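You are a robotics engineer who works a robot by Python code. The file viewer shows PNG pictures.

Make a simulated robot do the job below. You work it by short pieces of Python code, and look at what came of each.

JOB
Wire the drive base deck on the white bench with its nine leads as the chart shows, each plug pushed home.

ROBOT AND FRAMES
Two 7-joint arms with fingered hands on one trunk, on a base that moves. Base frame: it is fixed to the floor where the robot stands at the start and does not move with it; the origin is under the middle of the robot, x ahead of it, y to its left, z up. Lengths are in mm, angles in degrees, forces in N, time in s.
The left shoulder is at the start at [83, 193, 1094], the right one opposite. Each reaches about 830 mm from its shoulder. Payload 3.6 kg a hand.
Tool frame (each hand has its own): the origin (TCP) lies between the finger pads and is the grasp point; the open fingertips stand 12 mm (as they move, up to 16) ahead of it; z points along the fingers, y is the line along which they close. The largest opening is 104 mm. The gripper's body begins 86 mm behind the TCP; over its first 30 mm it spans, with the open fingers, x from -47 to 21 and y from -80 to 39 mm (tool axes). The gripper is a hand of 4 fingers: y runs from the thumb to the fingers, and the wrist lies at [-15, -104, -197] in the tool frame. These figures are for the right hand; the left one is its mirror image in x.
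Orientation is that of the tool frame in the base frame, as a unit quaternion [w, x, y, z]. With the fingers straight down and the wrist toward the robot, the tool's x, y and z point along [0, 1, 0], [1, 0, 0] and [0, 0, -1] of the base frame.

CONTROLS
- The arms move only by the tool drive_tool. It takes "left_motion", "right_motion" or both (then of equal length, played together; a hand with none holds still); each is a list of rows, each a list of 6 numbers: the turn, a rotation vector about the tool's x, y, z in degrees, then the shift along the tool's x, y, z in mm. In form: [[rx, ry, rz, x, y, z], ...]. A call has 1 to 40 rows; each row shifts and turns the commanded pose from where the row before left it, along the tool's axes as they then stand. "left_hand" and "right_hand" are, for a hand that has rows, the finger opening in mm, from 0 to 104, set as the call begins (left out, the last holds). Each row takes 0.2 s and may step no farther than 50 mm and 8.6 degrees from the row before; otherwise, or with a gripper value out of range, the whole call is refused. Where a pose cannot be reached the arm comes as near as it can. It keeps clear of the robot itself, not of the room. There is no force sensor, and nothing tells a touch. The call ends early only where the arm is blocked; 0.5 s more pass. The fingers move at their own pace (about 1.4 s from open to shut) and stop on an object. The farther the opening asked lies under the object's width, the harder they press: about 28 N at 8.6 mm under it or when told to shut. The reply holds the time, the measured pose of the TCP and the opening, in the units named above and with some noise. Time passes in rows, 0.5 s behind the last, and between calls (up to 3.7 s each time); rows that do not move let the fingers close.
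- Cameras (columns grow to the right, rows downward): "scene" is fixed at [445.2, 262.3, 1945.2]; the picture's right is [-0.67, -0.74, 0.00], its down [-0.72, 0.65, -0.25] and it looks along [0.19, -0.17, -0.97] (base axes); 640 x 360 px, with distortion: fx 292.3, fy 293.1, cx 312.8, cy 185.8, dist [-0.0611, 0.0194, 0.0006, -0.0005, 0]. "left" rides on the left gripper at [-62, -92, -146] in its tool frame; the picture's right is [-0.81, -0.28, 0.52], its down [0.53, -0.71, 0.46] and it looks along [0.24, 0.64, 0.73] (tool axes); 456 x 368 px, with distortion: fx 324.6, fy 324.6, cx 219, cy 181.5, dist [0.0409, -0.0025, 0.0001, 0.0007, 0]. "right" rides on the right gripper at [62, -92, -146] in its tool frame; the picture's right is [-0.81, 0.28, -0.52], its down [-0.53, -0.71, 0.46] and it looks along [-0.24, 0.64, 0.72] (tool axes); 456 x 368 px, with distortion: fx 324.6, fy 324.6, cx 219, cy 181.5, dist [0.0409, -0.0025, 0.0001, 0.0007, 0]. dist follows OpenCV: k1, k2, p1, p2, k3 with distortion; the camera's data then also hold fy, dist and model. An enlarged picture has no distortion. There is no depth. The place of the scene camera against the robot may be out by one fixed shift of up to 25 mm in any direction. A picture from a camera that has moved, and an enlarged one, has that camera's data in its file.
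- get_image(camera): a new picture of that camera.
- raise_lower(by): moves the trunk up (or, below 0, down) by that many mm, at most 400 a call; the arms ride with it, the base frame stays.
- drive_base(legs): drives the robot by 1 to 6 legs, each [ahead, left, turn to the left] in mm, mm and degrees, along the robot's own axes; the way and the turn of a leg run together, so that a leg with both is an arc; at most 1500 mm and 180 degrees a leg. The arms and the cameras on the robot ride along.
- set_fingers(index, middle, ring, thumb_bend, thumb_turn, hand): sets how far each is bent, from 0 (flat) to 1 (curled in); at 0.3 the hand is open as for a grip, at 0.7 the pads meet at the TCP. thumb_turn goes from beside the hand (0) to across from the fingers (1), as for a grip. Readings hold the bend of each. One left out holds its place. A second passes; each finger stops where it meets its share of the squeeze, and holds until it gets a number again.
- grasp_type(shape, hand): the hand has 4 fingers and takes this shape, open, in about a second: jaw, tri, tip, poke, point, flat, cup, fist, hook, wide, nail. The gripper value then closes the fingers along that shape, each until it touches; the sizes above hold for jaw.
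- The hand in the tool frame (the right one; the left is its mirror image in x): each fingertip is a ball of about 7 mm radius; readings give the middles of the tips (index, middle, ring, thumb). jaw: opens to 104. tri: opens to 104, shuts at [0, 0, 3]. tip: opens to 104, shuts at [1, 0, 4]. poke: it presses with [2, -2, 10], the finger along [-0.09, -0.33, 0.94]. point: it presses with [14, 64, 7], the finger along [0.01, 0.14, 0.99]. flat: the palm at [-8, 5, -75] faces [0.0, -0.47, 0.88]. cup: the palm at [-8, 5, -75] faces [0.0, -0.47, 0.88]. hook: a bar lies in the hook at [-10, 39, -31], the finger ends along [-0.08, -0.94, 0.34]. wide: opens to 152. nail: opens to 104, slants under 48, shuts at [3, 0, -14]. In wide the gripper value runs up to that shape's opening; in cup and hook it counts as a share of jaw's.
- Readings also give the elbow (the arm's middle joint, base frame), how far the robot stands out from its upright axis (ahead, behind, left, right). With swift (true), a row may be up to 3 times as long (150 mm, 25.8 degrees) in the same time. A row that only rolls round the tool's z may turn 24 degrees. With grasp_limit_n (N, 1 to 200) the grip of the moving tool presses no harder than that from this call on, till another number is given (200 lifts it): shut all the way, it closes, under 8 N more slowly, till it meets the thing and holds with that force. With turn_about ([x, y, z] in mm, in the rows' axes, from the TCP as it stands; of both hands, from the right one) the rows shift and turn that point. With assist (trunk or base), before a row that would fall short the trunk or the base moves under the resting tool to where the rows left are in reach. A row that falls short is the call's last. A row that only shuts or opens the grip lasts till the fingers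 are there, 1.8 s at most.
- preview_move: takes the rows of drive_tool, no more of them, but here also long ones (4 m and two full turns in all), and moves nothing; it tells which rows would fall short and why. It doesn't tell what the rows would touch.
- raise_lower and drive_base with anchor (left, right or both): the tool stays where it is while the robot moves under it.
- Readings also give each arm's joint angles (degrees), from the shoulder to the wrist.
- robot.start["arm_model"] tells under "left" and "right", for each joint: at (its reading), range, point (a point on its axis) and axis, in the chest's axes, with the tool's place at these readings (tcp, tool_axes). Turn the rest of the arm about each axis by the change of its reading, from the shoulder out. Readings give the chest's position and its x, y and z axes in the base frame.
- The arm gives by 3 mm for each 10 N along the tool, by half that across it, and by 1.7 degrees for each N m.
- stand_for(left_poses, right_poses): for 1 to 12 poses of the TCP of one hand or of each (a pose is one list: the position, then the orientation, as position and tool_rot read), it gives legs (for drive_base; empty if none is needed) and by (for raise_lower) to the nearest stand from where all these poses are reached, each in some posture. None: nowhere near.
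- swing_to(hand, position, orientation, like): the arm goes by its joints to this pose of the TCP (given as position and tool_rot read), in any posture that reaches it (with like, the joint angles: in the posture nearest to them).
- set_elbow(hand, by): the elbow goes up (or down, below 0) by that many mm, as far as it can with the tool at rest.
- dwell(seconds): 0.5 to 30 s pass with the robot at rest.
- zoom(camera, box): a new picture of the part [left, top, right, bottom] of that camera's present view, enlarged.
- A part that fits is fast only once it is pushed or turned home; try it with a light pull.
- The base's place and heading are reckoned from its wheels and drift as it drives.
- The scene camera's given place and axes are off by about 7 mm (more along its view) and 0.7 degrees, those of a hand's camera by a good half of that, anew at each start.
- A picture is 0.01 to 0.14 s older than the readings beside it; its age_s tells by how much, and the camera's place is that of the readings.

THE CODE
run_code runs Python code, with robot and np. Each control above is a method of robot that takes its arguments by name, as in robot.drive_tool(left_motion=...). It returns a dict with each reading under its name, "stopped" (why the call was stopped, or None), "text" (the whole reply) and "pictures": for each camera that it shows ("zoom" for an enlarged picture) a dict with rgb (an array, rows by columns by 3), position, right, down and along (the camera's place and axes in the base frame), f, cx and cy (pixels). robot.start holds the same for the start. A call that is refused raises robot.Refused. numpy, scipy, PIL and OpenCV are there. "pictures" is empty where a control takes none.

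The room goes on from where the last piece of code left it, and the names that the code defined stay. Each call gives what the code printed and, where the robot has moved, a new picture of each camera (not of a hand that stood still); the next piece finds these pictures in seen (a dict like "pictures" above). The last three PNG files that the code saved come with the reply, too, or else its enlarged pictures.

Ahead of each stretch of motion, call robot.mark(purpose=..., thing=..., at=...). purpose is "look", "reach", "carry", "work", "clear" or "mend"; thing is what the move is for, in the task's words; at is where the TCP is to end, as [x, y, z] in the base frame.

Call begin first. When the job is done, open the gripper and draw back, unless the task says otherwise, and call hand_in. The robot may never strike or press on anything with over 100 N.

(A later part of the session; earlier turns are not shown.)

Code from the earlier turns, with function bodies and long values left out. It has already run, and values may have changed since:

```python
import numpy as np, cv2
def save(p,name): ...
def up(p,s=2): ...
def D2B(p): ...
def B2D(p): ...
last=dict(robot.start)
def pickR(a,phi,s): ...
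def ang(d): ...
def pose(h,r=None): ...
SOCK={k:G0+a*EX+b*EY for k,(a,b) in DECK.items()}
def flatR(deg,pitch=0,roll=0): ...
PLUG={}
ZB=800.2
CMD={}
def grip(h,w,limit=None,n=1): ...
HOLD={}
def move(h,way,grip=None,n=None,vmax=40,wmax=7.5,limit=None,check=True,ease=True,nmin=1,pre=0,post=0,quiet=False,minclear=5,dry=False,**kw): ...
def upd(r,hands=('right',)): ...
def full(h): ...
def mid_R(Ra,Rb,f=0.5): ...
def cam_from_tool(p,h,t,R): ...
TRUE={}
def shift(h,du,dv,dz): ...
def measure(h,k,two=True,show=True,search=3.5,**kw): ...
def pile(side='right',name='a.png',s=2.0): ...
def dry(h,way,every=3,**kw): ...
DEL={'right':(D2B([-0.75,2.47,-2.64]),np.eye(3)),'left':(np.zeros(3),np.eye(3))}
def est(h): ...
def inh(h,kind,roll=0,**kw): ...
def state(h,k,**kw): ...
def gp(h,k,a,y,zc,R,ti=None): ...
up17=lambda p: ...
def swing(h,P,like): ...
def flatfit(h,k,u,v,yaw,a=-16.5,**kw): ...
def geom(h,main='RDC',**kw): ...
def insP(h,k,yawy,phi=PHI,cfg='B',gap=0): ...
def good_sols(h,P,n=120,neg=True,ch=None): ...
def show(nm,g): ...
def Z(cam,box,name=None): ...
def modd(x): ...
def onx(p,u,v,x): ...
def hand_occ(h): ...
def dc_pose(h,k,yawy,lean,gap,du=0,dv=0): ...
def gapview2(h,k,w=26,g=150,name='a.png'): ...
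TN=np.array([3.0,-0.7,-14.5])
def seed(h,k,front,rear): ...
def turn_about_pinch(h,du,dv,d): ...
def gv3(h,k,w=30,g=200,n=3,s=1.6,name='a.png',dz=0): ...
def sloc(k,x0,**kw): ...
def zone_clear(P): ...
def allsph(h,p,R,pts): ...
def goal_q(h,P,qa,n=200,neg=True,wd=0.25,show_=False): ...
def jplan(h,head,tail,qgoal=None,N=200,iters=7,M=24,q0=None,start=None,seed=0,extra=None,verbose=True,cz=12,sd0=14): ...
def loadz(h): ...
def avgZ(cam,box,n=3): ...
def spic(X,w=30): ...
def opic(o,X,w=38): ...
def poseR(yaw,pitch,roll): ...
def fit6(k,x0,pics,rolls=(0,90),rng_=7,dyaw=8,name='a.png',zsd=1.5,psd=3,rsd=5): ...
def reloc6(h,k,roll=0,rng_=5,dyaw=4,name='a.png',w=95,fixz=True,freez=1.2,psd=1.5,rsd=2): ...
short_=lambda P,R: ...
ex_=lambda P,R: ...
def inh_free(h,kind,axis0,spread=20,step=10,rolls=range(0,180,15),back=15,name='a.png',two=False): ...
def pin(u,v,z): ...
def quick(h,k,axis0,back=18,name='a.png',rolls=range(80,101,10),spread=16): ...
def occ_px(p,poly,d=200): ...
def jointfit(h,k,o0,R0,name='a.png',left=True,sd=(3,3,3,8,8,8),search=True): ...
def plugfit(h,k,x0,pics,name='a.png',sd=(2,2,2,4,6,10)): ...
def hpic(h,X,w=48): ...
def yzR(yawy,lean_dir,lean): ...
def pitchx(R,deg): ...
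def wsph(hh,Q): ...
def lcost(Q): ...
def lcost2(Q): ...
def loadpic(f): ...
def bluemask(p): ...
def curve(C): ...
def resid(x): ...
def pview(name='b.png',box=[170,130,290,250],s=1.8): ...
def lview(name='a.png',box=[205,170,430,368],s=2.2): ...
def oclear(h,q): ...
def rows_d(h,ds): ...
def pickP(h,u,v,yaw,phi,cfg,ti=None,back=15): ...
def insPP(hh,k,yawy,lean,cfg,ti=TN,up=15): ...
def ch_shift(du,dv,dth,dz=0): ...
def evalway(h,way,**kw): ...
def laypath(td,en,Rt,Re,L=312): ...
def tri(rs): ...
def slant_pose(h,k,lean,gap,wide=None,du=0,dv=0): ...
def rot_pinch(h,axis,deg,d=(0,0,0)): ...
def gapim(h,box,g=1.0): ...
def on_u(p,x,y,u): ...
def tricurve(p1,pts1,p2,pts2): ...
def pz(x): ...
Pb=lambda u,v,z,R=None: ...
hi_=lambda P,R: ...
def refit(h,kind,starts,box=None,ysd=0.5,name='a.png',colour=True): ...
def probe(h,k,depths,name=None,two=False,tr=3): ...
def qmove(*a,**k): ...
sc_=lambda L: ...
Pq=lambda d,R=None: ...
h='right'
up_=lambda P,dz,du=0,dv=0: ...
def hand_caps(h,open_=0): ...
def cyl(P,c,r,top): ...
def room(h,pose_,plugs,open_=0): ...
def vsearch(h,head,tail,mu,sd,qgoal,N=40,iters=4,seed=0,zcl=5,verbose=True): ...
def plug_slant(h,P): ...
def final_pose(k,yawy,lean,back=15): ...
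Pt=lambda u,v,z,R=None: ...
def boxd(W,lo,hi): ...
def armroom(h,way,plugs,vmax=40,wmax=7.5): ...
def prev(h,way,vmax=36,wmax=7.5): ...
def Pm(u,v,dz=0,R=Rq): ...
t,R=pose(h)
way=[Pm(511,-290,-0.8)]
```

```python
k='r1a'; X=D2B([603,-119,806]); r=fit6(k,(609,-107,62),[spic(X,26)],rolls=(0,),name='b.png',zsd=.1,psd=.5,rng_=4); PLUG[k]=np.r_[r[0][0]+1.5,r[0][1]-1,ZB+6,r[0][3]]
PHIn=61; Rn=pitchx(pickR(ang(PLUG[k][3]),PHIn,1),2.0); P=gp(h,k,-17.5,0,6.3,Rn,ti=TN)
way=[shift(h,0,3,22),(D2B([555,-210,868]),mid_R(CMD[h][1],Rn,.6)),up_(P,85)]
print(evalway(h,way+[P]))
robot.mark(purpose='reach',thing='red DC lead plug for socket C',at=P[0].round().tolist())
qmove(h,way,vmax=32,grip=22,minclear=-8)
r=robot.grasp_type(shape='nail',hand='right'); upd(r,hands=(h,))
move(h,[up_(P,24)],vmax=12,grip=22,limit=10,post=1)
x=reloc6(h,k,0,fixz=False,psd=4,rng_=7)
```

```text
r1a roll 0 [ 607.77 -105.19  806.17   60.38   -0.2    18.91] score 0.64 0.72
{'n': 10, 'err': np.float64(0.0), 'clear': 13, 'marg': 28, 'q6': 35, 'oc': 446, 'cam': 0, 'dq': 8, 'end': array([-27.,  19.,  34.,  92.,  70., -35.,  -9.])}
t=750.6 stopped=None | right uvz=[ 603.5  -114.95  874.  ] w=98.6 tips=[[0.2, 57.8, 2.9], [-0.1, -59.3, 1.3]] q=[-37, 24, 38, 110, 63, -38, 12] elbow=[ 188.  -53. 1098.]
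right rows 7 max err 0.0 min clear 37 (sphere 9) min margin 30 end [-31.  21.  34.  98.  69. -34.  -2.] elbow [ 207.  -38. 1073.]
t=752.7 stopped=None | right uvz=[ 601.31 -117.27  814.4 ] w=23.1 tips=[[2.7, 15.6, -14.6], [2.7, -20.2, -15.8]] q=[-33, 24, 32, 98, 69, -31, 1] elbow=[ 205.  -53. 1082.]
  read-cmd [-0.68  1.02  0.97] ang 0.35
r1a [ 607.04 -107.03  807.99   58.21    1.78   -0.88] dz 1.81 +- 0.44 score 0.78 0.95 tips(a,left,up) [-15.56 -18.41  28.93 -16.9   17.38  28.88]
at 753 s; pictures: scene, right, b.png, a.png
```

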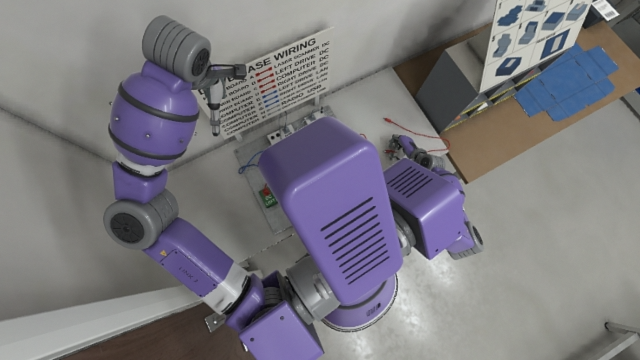

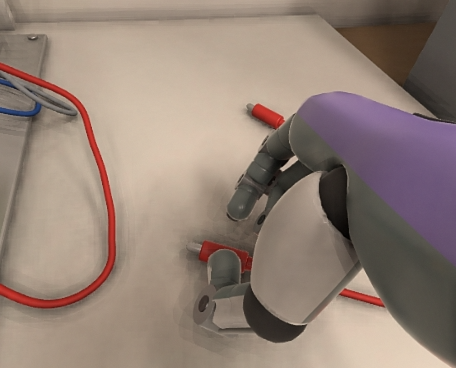

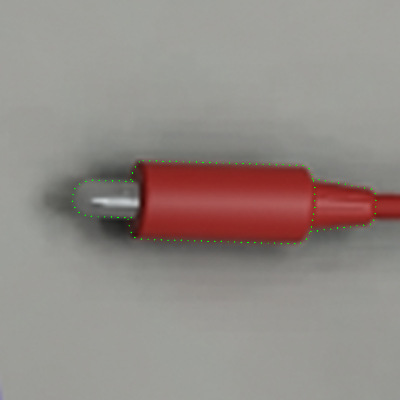

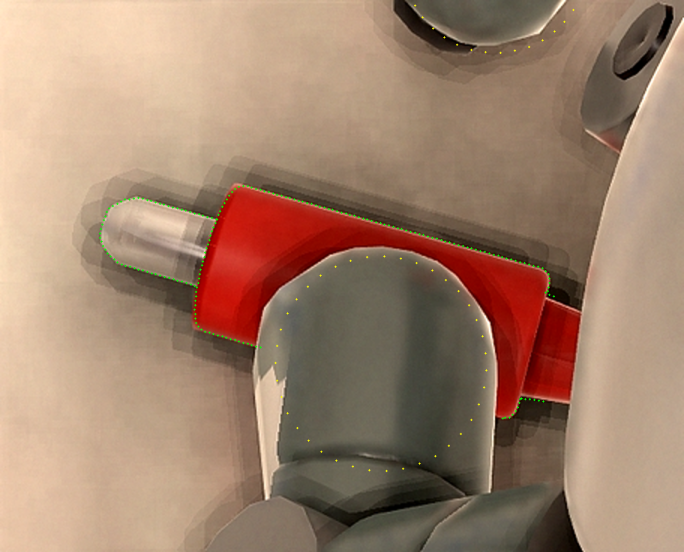

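```python
Rn=pitchx(pickR(ang(PLUG[k][3]+.5),PHIn,1),1.5); P=gp(h,k,-17.5,0.3,7.0,Rn,ti=TN)
move(h,[up_(P,12),P],vmax=9,minclear=-5)
x=reloc6(h,k,0,fixz=False,name='b.png',psd=4)
tips=(est(h)[0]+np.array(last[h+'_fingertips'])[[0,3]]@est(h)[1].T-D2B(x[:3]))@flatR(x[3])
if abs(tips[:,1].mean())<2.5 and -20<tips[:,0].mean()<-14 and tips[:,2].mean()<2.3:
    grip(h,0,limit=6)
    robot.mark(purpose='carry',thing='red DC lead plug for socket C',at=shift(h,8,5,42)[0].round().tolist())
    move(h,[shift(h,0,0,16),shift(h,8,5,42)],vmax=11,limit=10,minclear=-5)
    x=inh(h,'dc',phi=PHIn,back=17,rots=[(0,b,c) for b in range(-10,21,5) for c in (-8,-4,0,4,8)])
```

```text
right rows 4 max err 0.0 min clear 14 (sphere 9) min margin 34 end [-30.  23.  30.  94.  71. -29.  -3.] elbow [ 211.  -41. 1072.]
t=754.0 stopped=None | right uvz=[ 598.93 -117.67  794.1 ] w=22.6 tips=[[2.1, 18.5, -14.0], [2.9, -18.0, -16.9]] q=[-31, 23, 30, 95, 70, -29, -1] elbow=[ 207.  -45. 1078.]
  read-cmd [-0.49  1.31  3.98] ang 0.33
r1a [ 608.37 -106.98  805.77   58.15    0.62   -0.25] dz -0.40 +- 0.41 score 0.83 0.93 tips(a,left,up) [-18.84 -18.43   6.97 -19.44  18.13   9.06]
t=754.7 stopped=None | right uvz=[ 598.86 -117.38  794.1 ] w=12.7 tips=[[2.7, 11.2, -13.7], [3.9, -15.0, -14.6]] q=[-31, 23, 30, 95, 70, -29, -1] elbow=[ 207.  -45. 1078.]
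right rows 6 max err 0.0 min clear 19 (sphere 9) min margin 34 end [-32.  22.  34. 103.  62. -35.   8.] elbow [ 202.  -41. 1077.]
t=756.2 stopped=None | right uvz=[ 605.8  -114.67  834.4 ] w=5.8 tips=[[4.1, 7.5, -14.2], [2.7, -12.5, -15.4]] q=[-33, 22, 34, 104, 62, -34, 9] elbow=[ 200.  -44. 1080.]
  read-cmd [-1.62 -0.69  2.28] ang 0.23
inhand x [ 0.99 -0.28  2.81 -0.    0.28 -4.78] inl 0.74 tip [25.93 -4.98  0.76] centre-mid [-0.2   2.82] back 18.0
  tips in plug axes [-17.93  10.24  -2.63 -18.06  -9.84  -3.01]
at 756 s; pictures: scene, right, b.png, a.png
```

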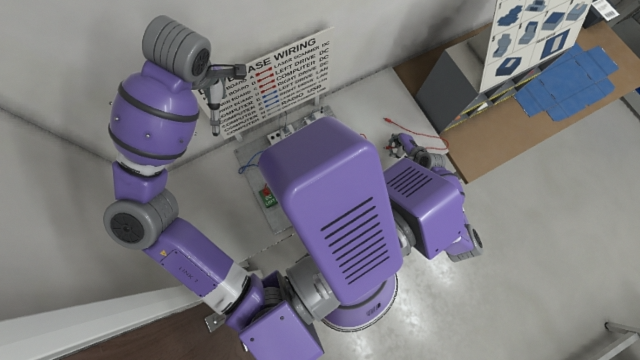

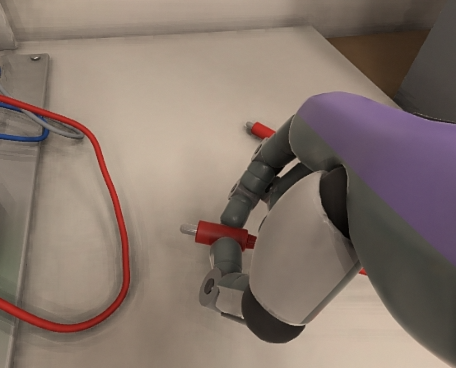

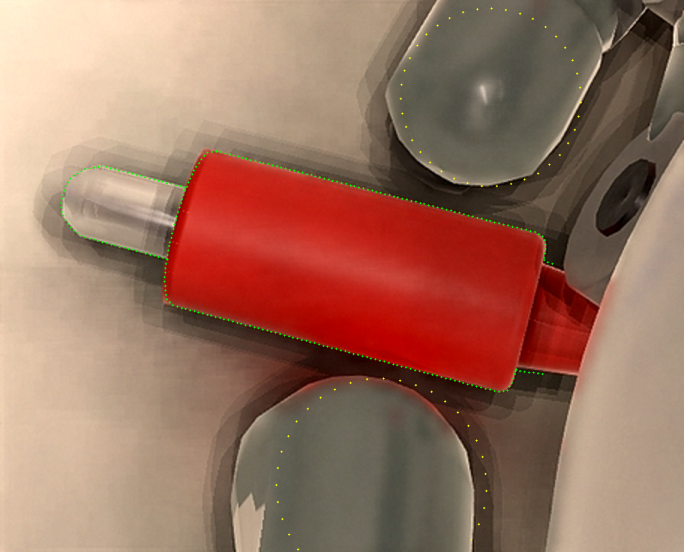

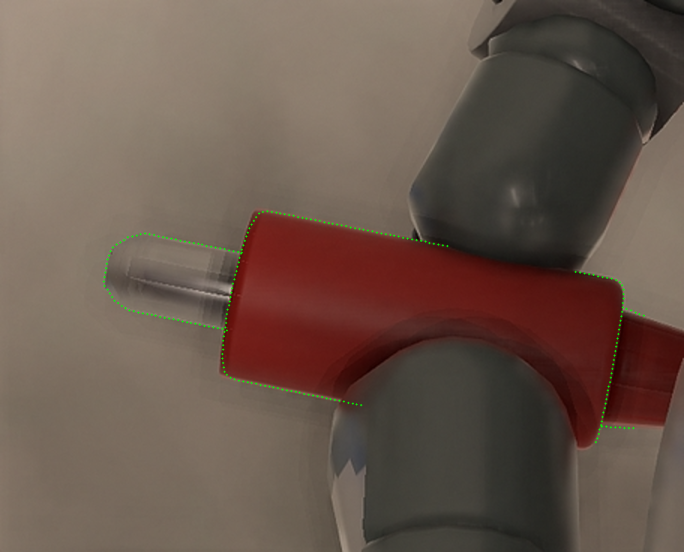

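```python
k='C'; YY=15; LN=49
tail=[dc_pose(h,k,YY,LN,108,25,-22),dc_pose(h,k,YY,LN,70,4,-8),dc_pose(h,k,YY,LN,45,0,-4)]
g=good_sols(h,tail[0]); print(g[0].round(),g[1])
way=jplan(h,[shift(h,20,0,45)],tail,qgoal=g[0],extra=short_,iters=8,cz=20)
fin=[dc_pose(h,k,YY,LN,-9,-2,6)]
print(evalway(h,way+fin),armroom(h,way,['A','B','D','SLAN','RLAN','RDC'])); dry(h,way+fin,every=2); print(room(h,fin[0],['A','B','D']))
```

```text
[-18.  -3. -33. 133. -68. -74.  -3.] 11.060745403047946
cost 38.1 pen(marg,sing,clear,cords,other,body,cam) [2.6 0.  0.  0.  0.  0.  0. ] from [-32.  24.  37. 110.  57. -42.  17.] to [-15.   2. -36. 133. -66. -79.  -1.]
{'n': 21, 'err': np.float64(0.0), 'clear': 34, 'marg': 11, 'q6': 37, 'oc': 279, 'cam': 0, 'dq': 11, 'end': array([-12.,   9., -45., 110., -69., -81.,  27.])} {'A': (65, 26), 'B': (44, 3), 'D': (14, -5), 'SLAN': (65, 41), 'RLAN': (86, 39), 'RDC': (98, 53)}
right rows 21 max err 0.0 min clear 34 (sphere 9) min margin 11 end [-12.   9. -45. 110. -69. -81.  27.] elbow [ 267.   70. 1009.]
[ 616. -113.  851.] [-32.  23.  35. 106.  59. -37.  13.] 0.0 75 [ 202.  -47. 1080.]
[ 645. -127.  906.] [-30.  28.  39. 113.  51. -48.  20.] 0.0 136 [ 223.  -72. 1086.]
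[ 678. -134.  938.] [-24.  32.  35. 119.  35. -55.  25.] 0.0 175 [ 255.  -87. 1082.]
[ 710. -125.  960.] [-17.  34.  26. 123.  15. -63.  28.] 0.0 200 [ 289.  -84. 1069.]
[736. -90. 979.] [ -8.  32.  12. 126.  -7. -71.  29.] 0.0 176 [ 324.  -69. 1052.]
[740. -21. 991.] [ -1.  28.  -6. 129. -28. -79.  26.] 0.0 164 [ 349.  -39. 1032.]
[717.  51. 989.] [  0.  22. -21. 131. -44. -85.  19.] 0.0 149 [ 349.   -3. 1016.]
[675. 112. 978.] [ -2.  16. -33. 132. -55. -88.  12.] 0.0 145 [ 328.   31. 1006.]
[621. 163. 966.] [ -8.  11. -42. 133. -63. -90.   4.] 0.0 131 [ 291.   62. 1005.]
[594. 183. 901.] [-13.  10. -44. 122. -68. -85.  17.] 0.0 82 [ 263.   64. 1011.]
[592. 193. 848.] [-12.   9. -45. 110. -69. -81.  27.] 0.0 34 [ 267.   70. 1009.]
right hand would fall short: row 18 (row 18: the arm would meet the robot's body; short by 8.0 mm and 0.0 degrees; another posture of the arm reaches the last pose; with assist the robot looks for a place from which the rows are in reach)
{'dome': (26, 2), 'face': (10, 5), 'A': (22, 2), 'A~': (4, 13), 'B': (13, 2), 'B~': (5, 13), 'D': (32, 3), 'D~': (36, 3)}
at 756 s; pictures: scene
```

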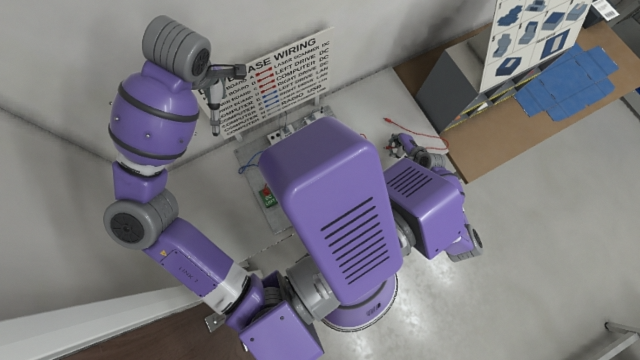

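```python
tail=[dc_pose(h,k,YY+5,LN,105,45,-18),dc_pose(h,k,YY+3,LN,70,15,-6),dc_pose(h,k,YY+2,LN,42,2,-3)]
way2=way[:-4]+tail; print([B2D(w[0]).round() for w in way2]); tx=prev(h,way2,36); print(tx,evalway(h,way2))
if 'every row' in tx:
    robot.mark(purpose='carry',thing='red DC lead plug for socket C',at=tail[-1][0].round().tolist())
    r=move(h,way2,vmax=36,post=1,limit=17)
    x=inh(h,'dc',phi=PHIn,back=18,rots=[(0,b,c) for b in range(-10,41,5) for c in (-8,-4,0,4,8)],rng_=7)
    e=measure(h,k,two=False,search=4.5)
    T=pile('right','b.png',2.2)
```

```text
[array([ 627., -114.,  877.]), array([ 643., -127.,  904.]), array([ 660., -132.,  924.]), array([ 679., -134.,  939.]), array([ 697., -131.,  951.]), array([ 714., -122.,  962.]), array([ 729., -105.,  973.]), array([739., -78., 982.]), array([743., -41., 989.]), array([735.,   5., 992.]), array([714.,  57., 988.]), array([640., 170., 962.]), array([609., 182., 927.]), array([596., 185., 899.])]
every row is in reach {'n': 19, 'err': np.float64(0.0), 'clear': 75, 'marg': 11, 'q6': 38, 'oc': 290, 'cam': 0, 'dq': 12, 'end': array([-12.,  12., -45., 122., -67., -84.,  17.])}
right rows 20 max err 0.0 min clear 74 (sphere 9) min margin 11 end [-12.  11. -45. 122. -67. -83.  17.] elbow [ 266.   56. 1011.]
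t=762.2 stopped=None | right uvz=[596.67 183.36 901.6 ] w=4.3 tips=[[4.1, 7.5, -14.2], [2.7, -12.5, -15.4]] q=[16, 28, -75, 122, -47, -112, 35] elbow=[ 411.   -5. 1025.]
  read-cmd [ 0.53 -1.16  3.08] ang 0.10
inhand x [ 0.47 -0.35  4.21 -0.    9.01 -0.43] inl 0.87 tip [27.47 -3.06 -1.54] centre-mid [-0.35  4.18] back 17.8
  tips in plug axes [-17.01  10.36  -3.92 -18.59  -9.66  -4.55]
deck: true-cmd [ 1.98 -1.9   4.  ] true-read [ 1.45 -0.74  0.91] rot [0.03 0.14 0.08] [] sd [0.03 0.02 0.02] A:29/48,0/24 B:29/48,0/24 C:33/48,14/24 D:41/48,0/24 SDC:25/48,0/24 SLAN:35/48,6/32 RLAN:33/48,15/32 E:18/41,6/32
  TIP rel C [ 3.11 -1.9  43.48] front z 52.19 tilt u,v -2.1 20.7 yaw 17.2
inhand x [ 3.43 -0.38  3.71 -0.    8.98 -0.43] inl 0.89 tip [27.48 -3.06 -1.55] centre-mid [-0.36  4.15] back 17.8
  TIP rel C [ 3.09 -1.88 43.47] front z 52.19 tilt u,v -2.1 20.6 yaw 17.2
at 762 s; pictures: scene, right, a.png, b.png
```

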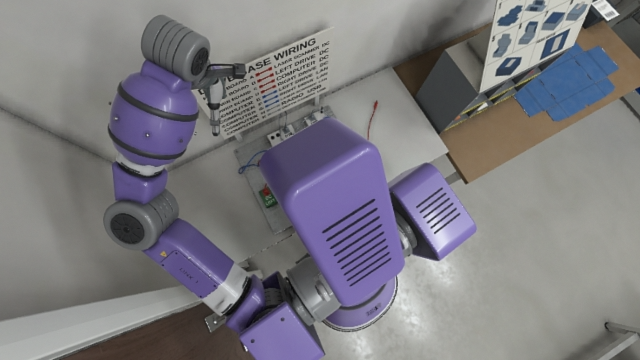

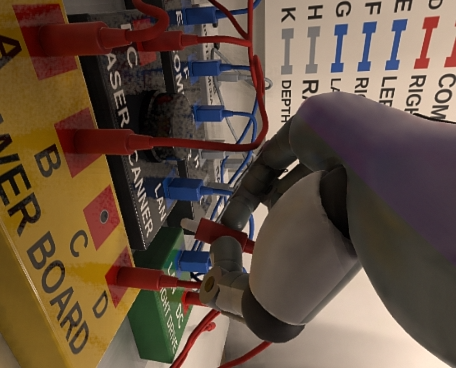

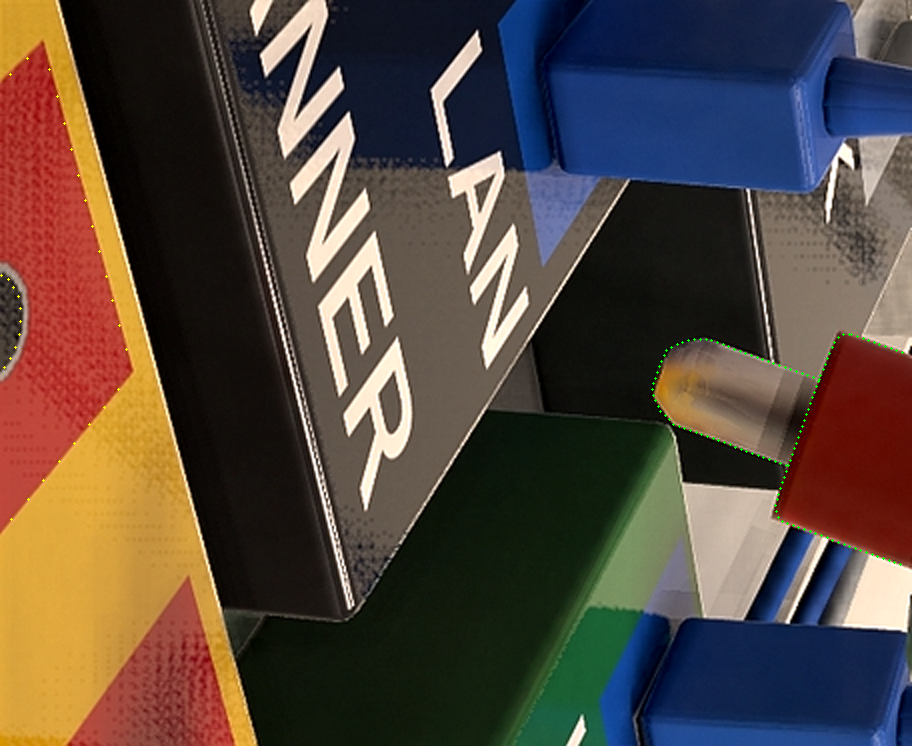

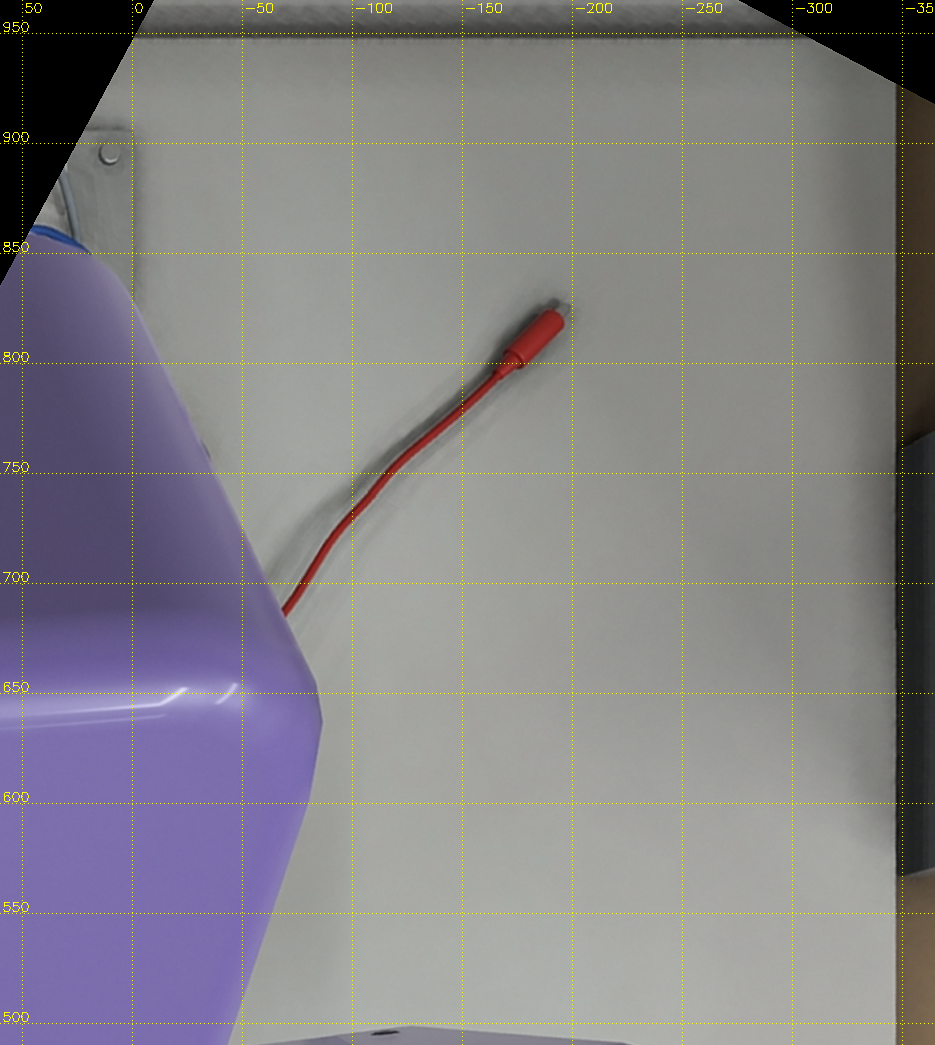

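```python
LN=51; YY=16
DEL[h]=(D2B([2.0,-1.2,3.0]),DEL[h][1])
P=dc_pose(h,k,YY,LN,2.6,0.1,-0.3)
robot.mark(purpose='work',thing='red DC lead plug into socket C',at=P[0].round().tolist())
move(h,[dc_pose(h,k,YY,LN,12,0,-2),P],vmax=9,post=1,limit=10)
e=measure(h,k,two=False)
```

```text
right rows 6 max err 0.0 min clear 43 (sphere 9) min margin 12 end [ -5.  15. -51. 112. -61. -91.  23.] elbow [ 307.   46. 1006.]
t=763.8 stopped=None | right uvz=[593.6 186.5 860.9] w=3.9 tips=[[3.3, 8.1, -12.2], [2.7, -12.5, -15.4]] q=[14, 24, -73, 112, -46, -109, 36] elbow=[ 401.   13. 1017.]
  read-cmd [-0.45  0.2   1.83] ang 0.38
deck: true-cmd [ 2.04 -0.04  2.72] true-read [ 2.49 -0.24  0.89] rot [-0.11  0.14  0.19] [] sd [0.04 0.04 0.02] A:27/48,0/24 B:30/48,0/24 C:42/44,13/24 D:41/48,0/24 SDC:7/48,0/24 SLAN:36/48,9/32 E:19/31,0/32 F:28/48,7/32
  TIP rel C [0.14 0.92 2.37] front z 11.20 tilt u,v -5.2 18.0 yaw 15.9
inhand x [ 3.51 -0.78  3.54  0.    8.89 -2.96] inl 0.92 tip [27.19 -4.22 -0.65] centre-mid [-0.63  3.99] back 18.0
  TIP rel C [-0.73 -0.24  2.02] front z 10.85 tilt u,v -7.6 17.3 yaw 16.4
at 764 s; pictures: scene, right, a.png
```

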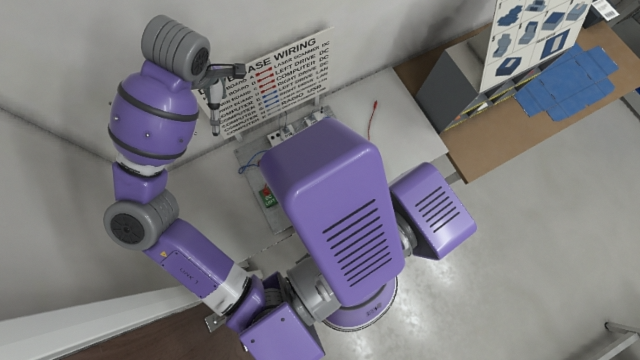

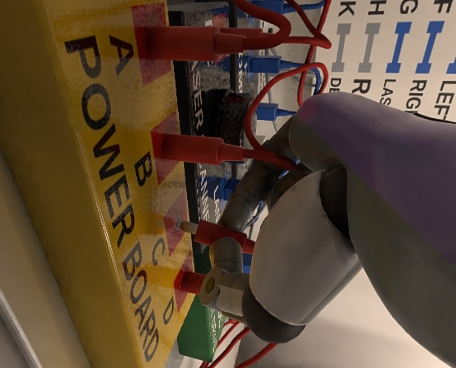

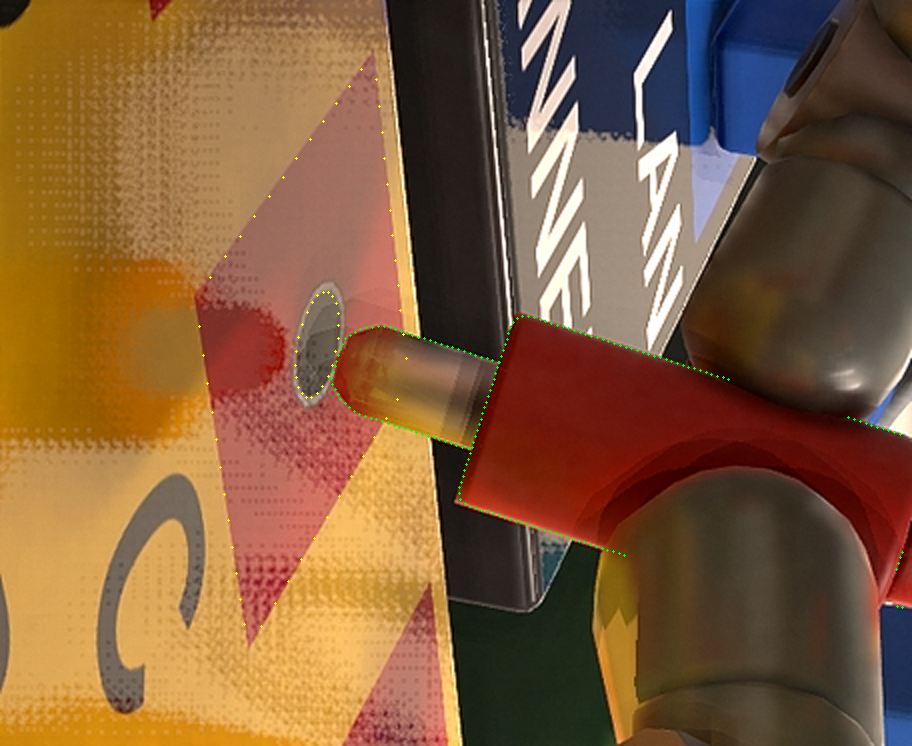

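```python
move(h,[shift(h,1.0,-0.1,-1.2),shift(h,0.7,0.5,-4.4)],vmax=1.8,ease=False,minclear=-5)
e=measure(h,k,two=False)
```

```text
right rows 3 max err 0.0 min clear 39 (sphere 9) min margin 12 end [  2.  19. -59. 111. -55. -98.  28.] elbow [ 342.   30. 1008.]
t=764.7 stopped=None | right uvz=[594.35 186.79 857.5 ] w=3.9 tips=[[3.3, 8.1, -12.2], [2.7, -12.5, -15.4]] q=[14, 24, -73, 112, -46, -108, 37] elbow=[ 400.   14. 1015.]
  read-cmd [-0.4  -0.01  2.83] ang 0.25
deck: true-cmd [ 1.49 -0.46  3.59] true-read [ 1.9  -0.45  0.76] rot [-0.04  0.16  0.12] [] sd [0.04 0.03 0.02] A:29/48,0/24 B:30/48,0/24 C:40/45,3/15 D:41/48,0/24 SDC:8/48,2/24 SLAN:28/40,9/32 E:19/31,4/32 F:27/48,5/32
  TIP rel C [-0.56 -0.15 -1.51] front z 7.32 tilt u,v -7.6 17.3 yaw 16.4
inhand x [ 3.2  -0.76  3.5  -0.    8.09 -0.79] inl 0.86 tip [26.84 -3.29 -0.5 ] centre-mid [-0.72  3.88] back 17.7
  TIP rel C [ 0.42 -0.22 -1.33] front z 7.55 tilt u,v -5.3 17.2 yaw 16.0
at 765 s; pictures: scene, right, a.png
```

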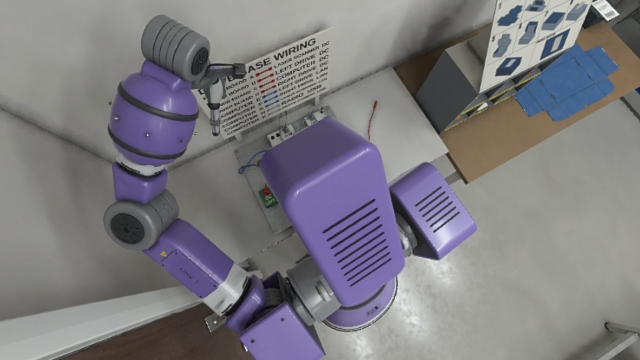

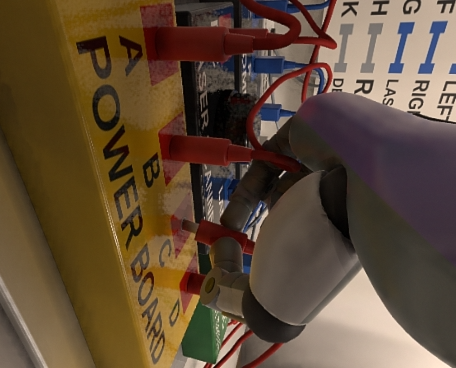

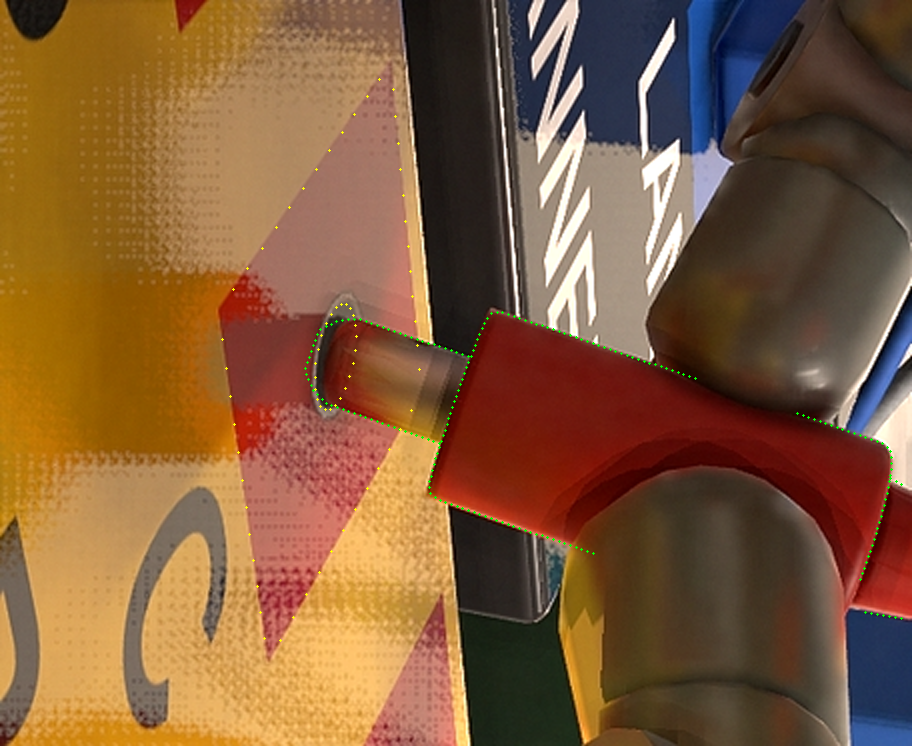

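```python
move(h,[shift(h,-0.5,2.1,-1.7),shift(h,-1.9,5.4,-3.4),shift(h,-3.1,8.2,-4.6)],vmax=2.2,ease=False,minclear=-5)
x=state(h,k,depths=(2,9),c0=(0,0,0),tr=9,yr=0,two=False)
t,R=TRUE[h]; print(B2D(t-CMD[h][0]))
```

```text
right rows 5 max err 0.0 min clear 34 (sphere 9) min margin 12 end [ -1.  15. -56. 109. -59. -94.  27.] elbow [ 323.   45. 1005.]
t=766.1 stopped=None | right uvz=[593.24 195.59 851.9 ] w=3.9 tips=[[3.3, 8.1, -12.2], [2.1, -11.3, -14.8]] q=[14, 22, -73, 110, -46, -108, 37] elbow=[ 401.   21. 1016.]
  read-cmd [1.58 0.59 1.83] ang 0.32
deck: true-cmd [ 3.19 -0.02  4.27] true-read [ 1.6  -0.61  2.44] rot [-0.13  0.08 -0.  ] [] sd [0.04 0.03 0.02] A:29/48,0/24 B:33/48,0/24 C:25/41,5/17 D:37/37,0/24 SDC:21/48,0/24 E:22/48,0/32 F:2/48,2/32
  TIP rel C [-0.98  8.44 -5.24] front z 3.64 tilt u,v -5.3 17.2 yaw 16.0
in C: off 0.0 0.4 depth 4.08 (of 9.3) tilt -5.1 -0.1 yaw -0.0 inl 0.90 tips in plug axes [-16.15   9.51  -5.45 -16.88  -9.66  -1.36]
[ 3.19 -0.02  4.27]
at 766 s; pictures: scene, right, a.png
```

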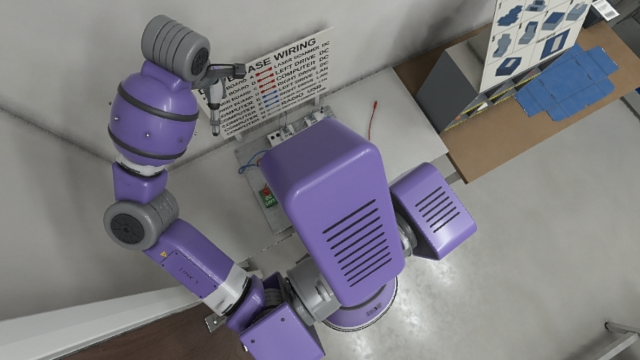

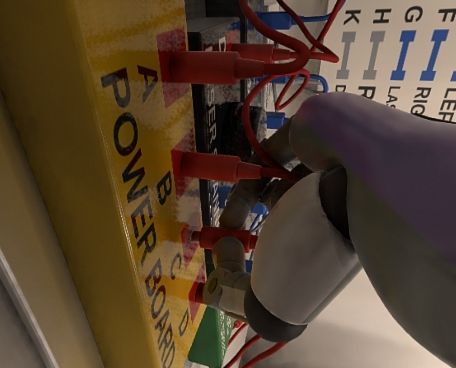

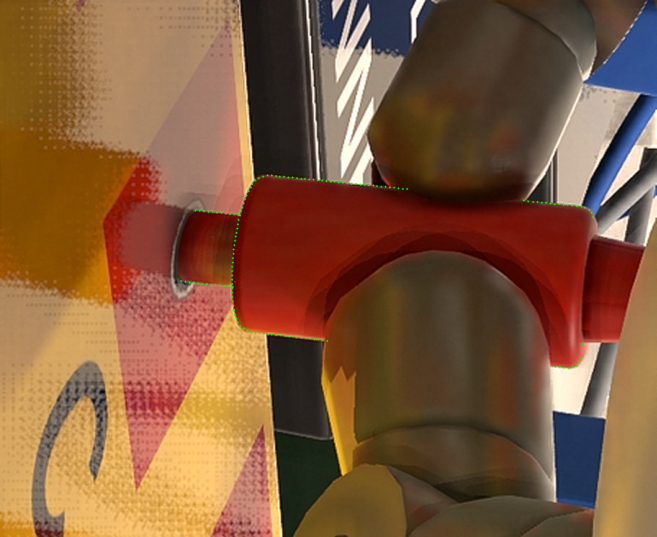

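```python
move(h,[shift(h,-2.0,0,-0.8)],vmax=2.2,ease=False,minclear=-5)
move(h,[shift(h,-1.8,-0.7,-9.5)],vmax=1.8,ease=False,minclear=-5,limit=200,pre=1)
x=probe(h,k,(7.0,9.9),tr=3,name='a.png'); g0=gapim(h,[172,210,216,254]); save(up({'rgb':g0},2),'b.png')
```

```text
right rows 1 max err 0.0 min clear 34 (sphere 9) min margin 12 end [   8.   20.  -67.  109.  -51. -103.   33.] elbow [ 368.   27. 1009.]
t=766.7 stopped=None | right uvz=[592.58 196.56 852.6 ] w=3.9 tips=[[3.3, 8.1, -12.2], [2.1, -11.3, -14.8]] q=[15, 22, -75, 110, -45, -109, 38] elbow=[ 406.   19. 1015.]
  read-cmd [2.92 1.56 3.33] ang 0.31
right rows 6 max err 0.0 min clear 24 (sphere 9) min margin 12 end [ -3.  15. -55. 108. -60. -92.  28.] elbow [ 316.   47. 1005.]
t=768.4 stopped=None | right uvz=[586.64 199.17 843.9 ] w=0.1 tips=[[4.8, 1.5, -15.4], [0.8, -8.7, -15.0]] q=[15, 22, -75, 108, -45, -108, 40] elbow=[ 401.   21. 1015.]
  read-cmd [-1.21  4.87  4.13] ang 0.30
   cmd z 839.8 true-cmd [1.9  3.79 4.01] depth 8.48 tilt 0.6 4.5 yaw 0.0 tips a [ -9.1 -12.3]
at 769 s; pictures: scene, right, a.png, b.png
```

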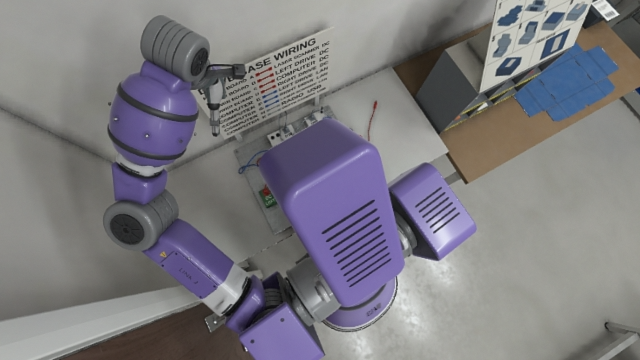

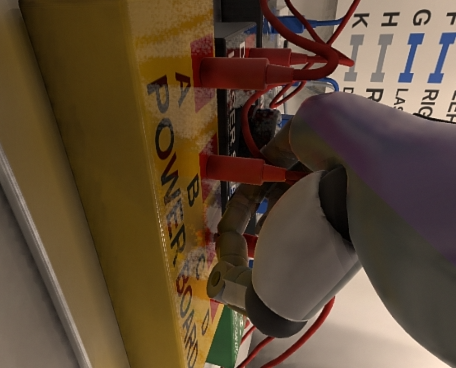

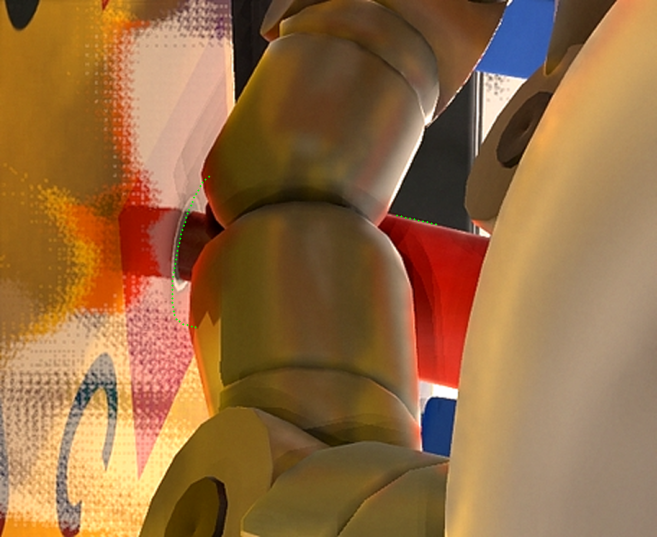

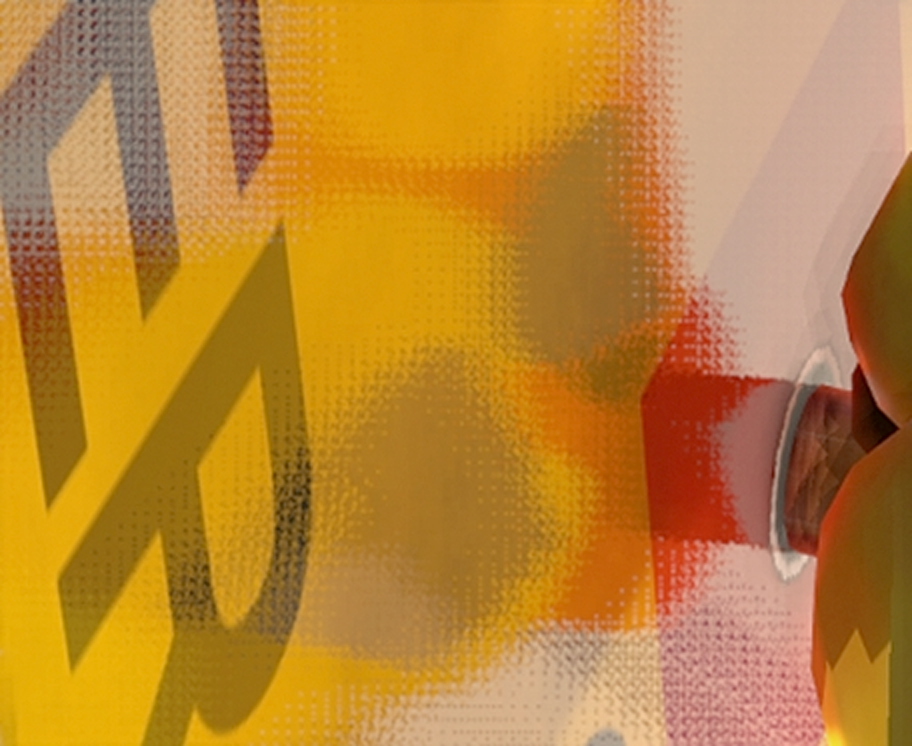

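```python
save(up({'rgb':gapim(h,[180,190,290,280],1.1)},2),'a.png'); save(up({'rgb':gapim(h,[170,50,350,200],1.1)},2),'b.png')
t,R=TRUE[h]; print(B2D(t+np.array(last[h+'_fingertips'])[[0,3]]@R.T-SOCK[k]) if False else [B2D(t+R@np.array(f)-SOCK[k]).round(1) for f in last[h+'_fingertips']])
```

```text
[array([-1. , 10.5, 10.8]), array([-12.7,  29.1,  43.7]), array([-13.5,  22.8,  61.6]), array([-10.1,   4.9,  13.5])]
at 769 s; pictures: a.png, b.png
```

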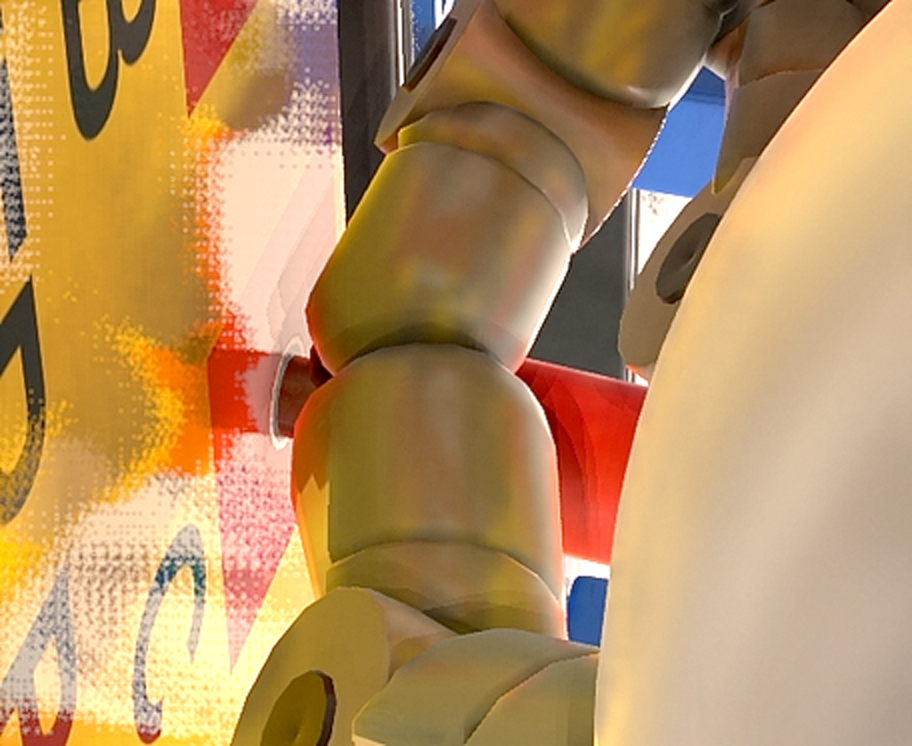

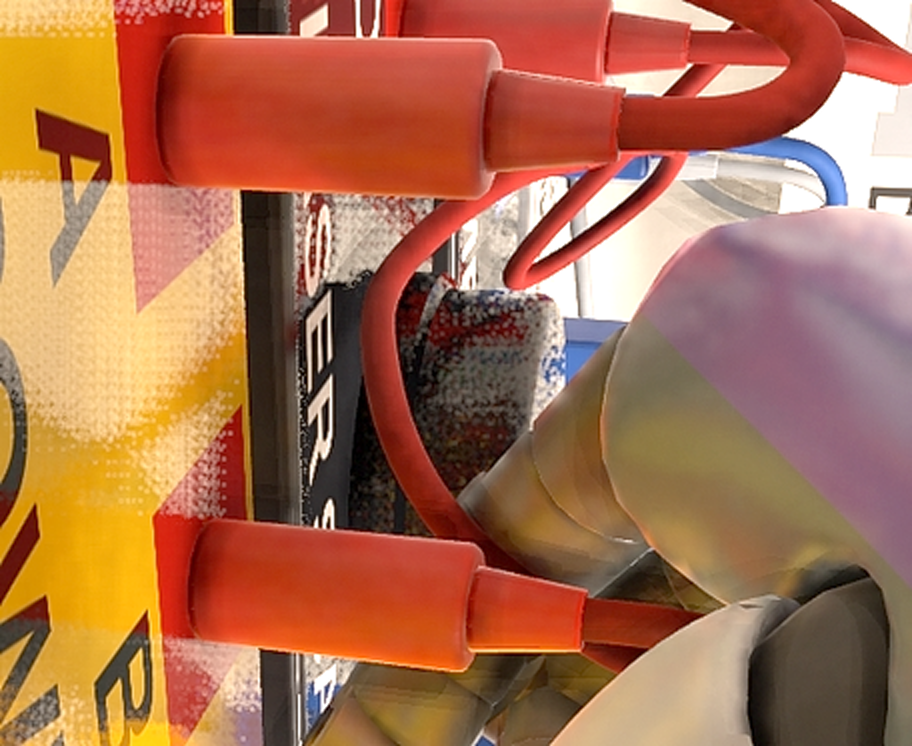

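```python
robot.mark(purpose='mend',thing='red DC lead plug in socket C (regrip)',at=shift(h,3,-3,9)[0].round().tolist())
move(h,[shift(h,0.5,3,2.5)],vmax=4,grip=21,limit=10,post=2,minclear=-5)
move(h,[shift(h,2,-1,6.5)],vmax=4,minclear=-5)
x=state(h,k,depths=(1,8),c0=(-4,4,0),tr=12,yr=0,two=False)
t,R=TRUE[h]; print(B2D(t-CMD[h][0]),[B2D(t+R@np.array(f)-SOCK[k]).round(1) for f in np.array(last[h+'_fingertips'])[[0,3]]])
```

```text
right rows 1 max err 0.0 min clear 27 (sphere 9) min margin 12 end [   8.   20.  -68.  108.  -51. -103.   35.] elbow [ 373.   29. 1009.]
t=769.6 stopped=None | right uvz=[588.42 197.46 844.2 ] w=22.4 tips=[[2.2, 19.1, -13.9], [1.7, -18.9, -14.8]] q=[15, 22, -75, 108, -45, -109, 39] elbow=[ 404.   24. 1013.]
  read-cmd [0.07 0.16 1.93] ang 0.26
right rows 2 max err 0.0 min clear 30 (sphere 9) min margin 12 end [   5.   19.  -63.  109.  -54. -100.   31.] elbow [ 355.   33. 1006.]
t=770.6 stopped=None | right uvz=[591.68 197.25 850.9 ] w=21.8 tips=[[2.8, 17.0, -13.4], [1.7, -18.9, -14.8]] q=[14, 22, -74, 110, -46, -108, 37] elbow=[ 398.   23. 1012.]
  read-cmd [1.32 0.96 2.13] ang 0.25
deck: true-cmd [2.76 0.31 3.45] true-read [ 1.44 -0.65  1.32] rot [-0.03  0.3   0.09] [] sd [0.05 0.03 0.02] A:29/48,0/24 B:31/48,0/24 C:35/45,7/21 D:20/27 SDC:22/48,0/24 E:24/48,0/32 F:17/48,1/32
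  TIP rel C [ 3.55 -0.76 -0.03] front z 9.30 tilt u,v 0.4 4.4 yaw -0.2
in C: off -0.2 0.0 depth 3.42 (of 9.3) tilt -4.6 9.5 yaw 0.0 inl 0.93 tips in plug axes [-12.99  16.65 -13.74 -13.3  -18.07  -4.45]
[2.76 0.31 3.45] [array([18.1, 10.6, 19.5]), array([-16.6,   1.1,  21.1])]
at 771 s; pictures: scene, right, a.png
```

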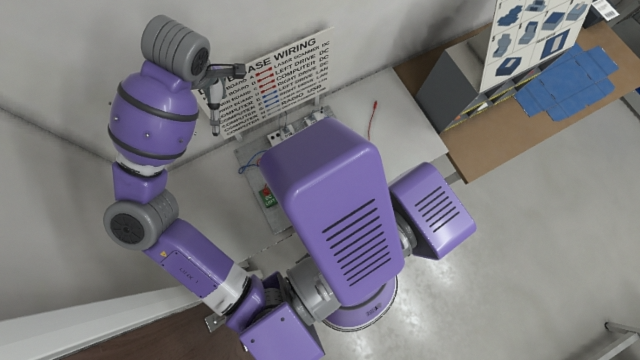

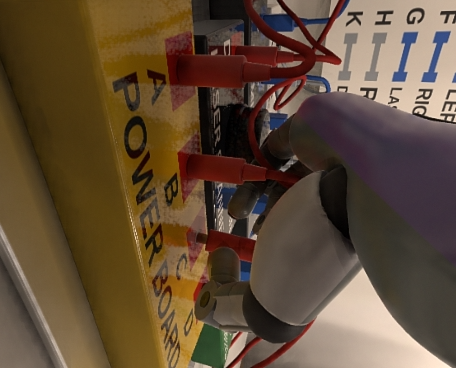

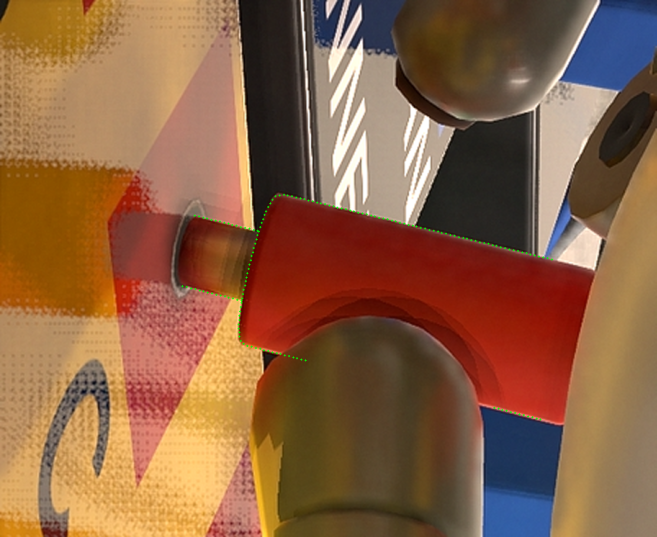

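```python
move(h,[shift(h,1.0,-9.4,3.2)],vmax=4,minclear=-5)
x=state(h,k,depths=(1,8),c0=(-4,9,0),tr=6,yr=0,two=False,name=None)
H=HOLD[h]; tp=(np.array(last[h+'_fingertips'])[[0,3]]-H['o'])@H['R']; print(tp.mean(0))
if np.abs(tp.mean(0)[1:]).max()<2.0:
    grip(h,0,limit=8,n=2)
    x=state(h,k,depths=(1,8),c0=(-4,9,0),tr=6,yr=0,two=False); t,R=TRUE[h]; print(B2D(t-CMD[h][0]))
```

```text
right rows 4 max err 0.0 min clear 34 (sphere 9) min margin 12 end [ -0.  18. -57. 111. -57. -96.  27.] elbow [ 329.   34. 1006.]
t=771.7 stopped=None | right uvz=[591.25 186.41 853.8 ] w=21.8 tips=[[2.8, 17.0, -13.4], [1.7, -18.9, -14.8]] q=[14, 24, -73, 111, -46, -108, 37] elbow=[ 399.   12. 1016.]
  read-cmd [-0.1  -0.49  1.83] ang 0.25
deck: true-cmd [ 2.2  -0.18  3.06] true-read [2.3  0.31 1.23] rot [-0.05  0.28  0.17] [] sd [0.05 0.03 0.02] A:29/48,0/24 B:30/48,0/24 C:30/44,8/24 D:41/45,0/24 SDC:8/48,0/24 SLAN:24/27,9/21 E:22/32,1/32 F:22/48,4/32
  TIP rel C [ 0.01 -9.31 -0.55] front z 8.64 tilt u,v -4.6 9.4 yaw 0.5
in C: off -0.3 0.1 depth 3.27 (of 9.3) tilt -4.5 10.1 yaw -0.0 inl 0.94 tips in plug axes [-17.21  16.98  -4.63 -17.71 -17.73   4.68]
[-17.46  -0.38   0.02]
t=773.4 stopped=None | right uvz=[591.71 186.63 853.9 ] w=6.9 tips=[[4.7, 8.8, -13.1], [3.1, -13.2, -15.7]] q=[14, 24, -73, 111, -46, -108, 37] elbow=[ 400.   12. 1016.]
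deck: true-cmd [2.7  0.06 3.21] true-read [2.34 0.33 1.28] rot [-0.06  0.23  0.12] [] sd [0.04 0.03 0.02] A:30/48,0/24 B:30/48,0/24 C:30/45,7/16 D:40/40,0/24 SDC:7/48,0/24 SLAN:23/26,13/18 E:21/32,1/32 F:23/48,8/32
  TIP rel C [-0.03  0.94 -3.07] front z 6.10 tilt u,v -4.4 10.1 yaw 0.4
in C: off -0.3 -0.0 depth 3.17 (of 9.3) tilt -1.2 9.4 yaw 0.0 inl 0.87 tips in plug axes [-14.61  10.68  -3.02 -17.72 -10.83   1.56]
[2.7  0.06 3.21]
at 773 s; pictures: scene, right, a.png
```

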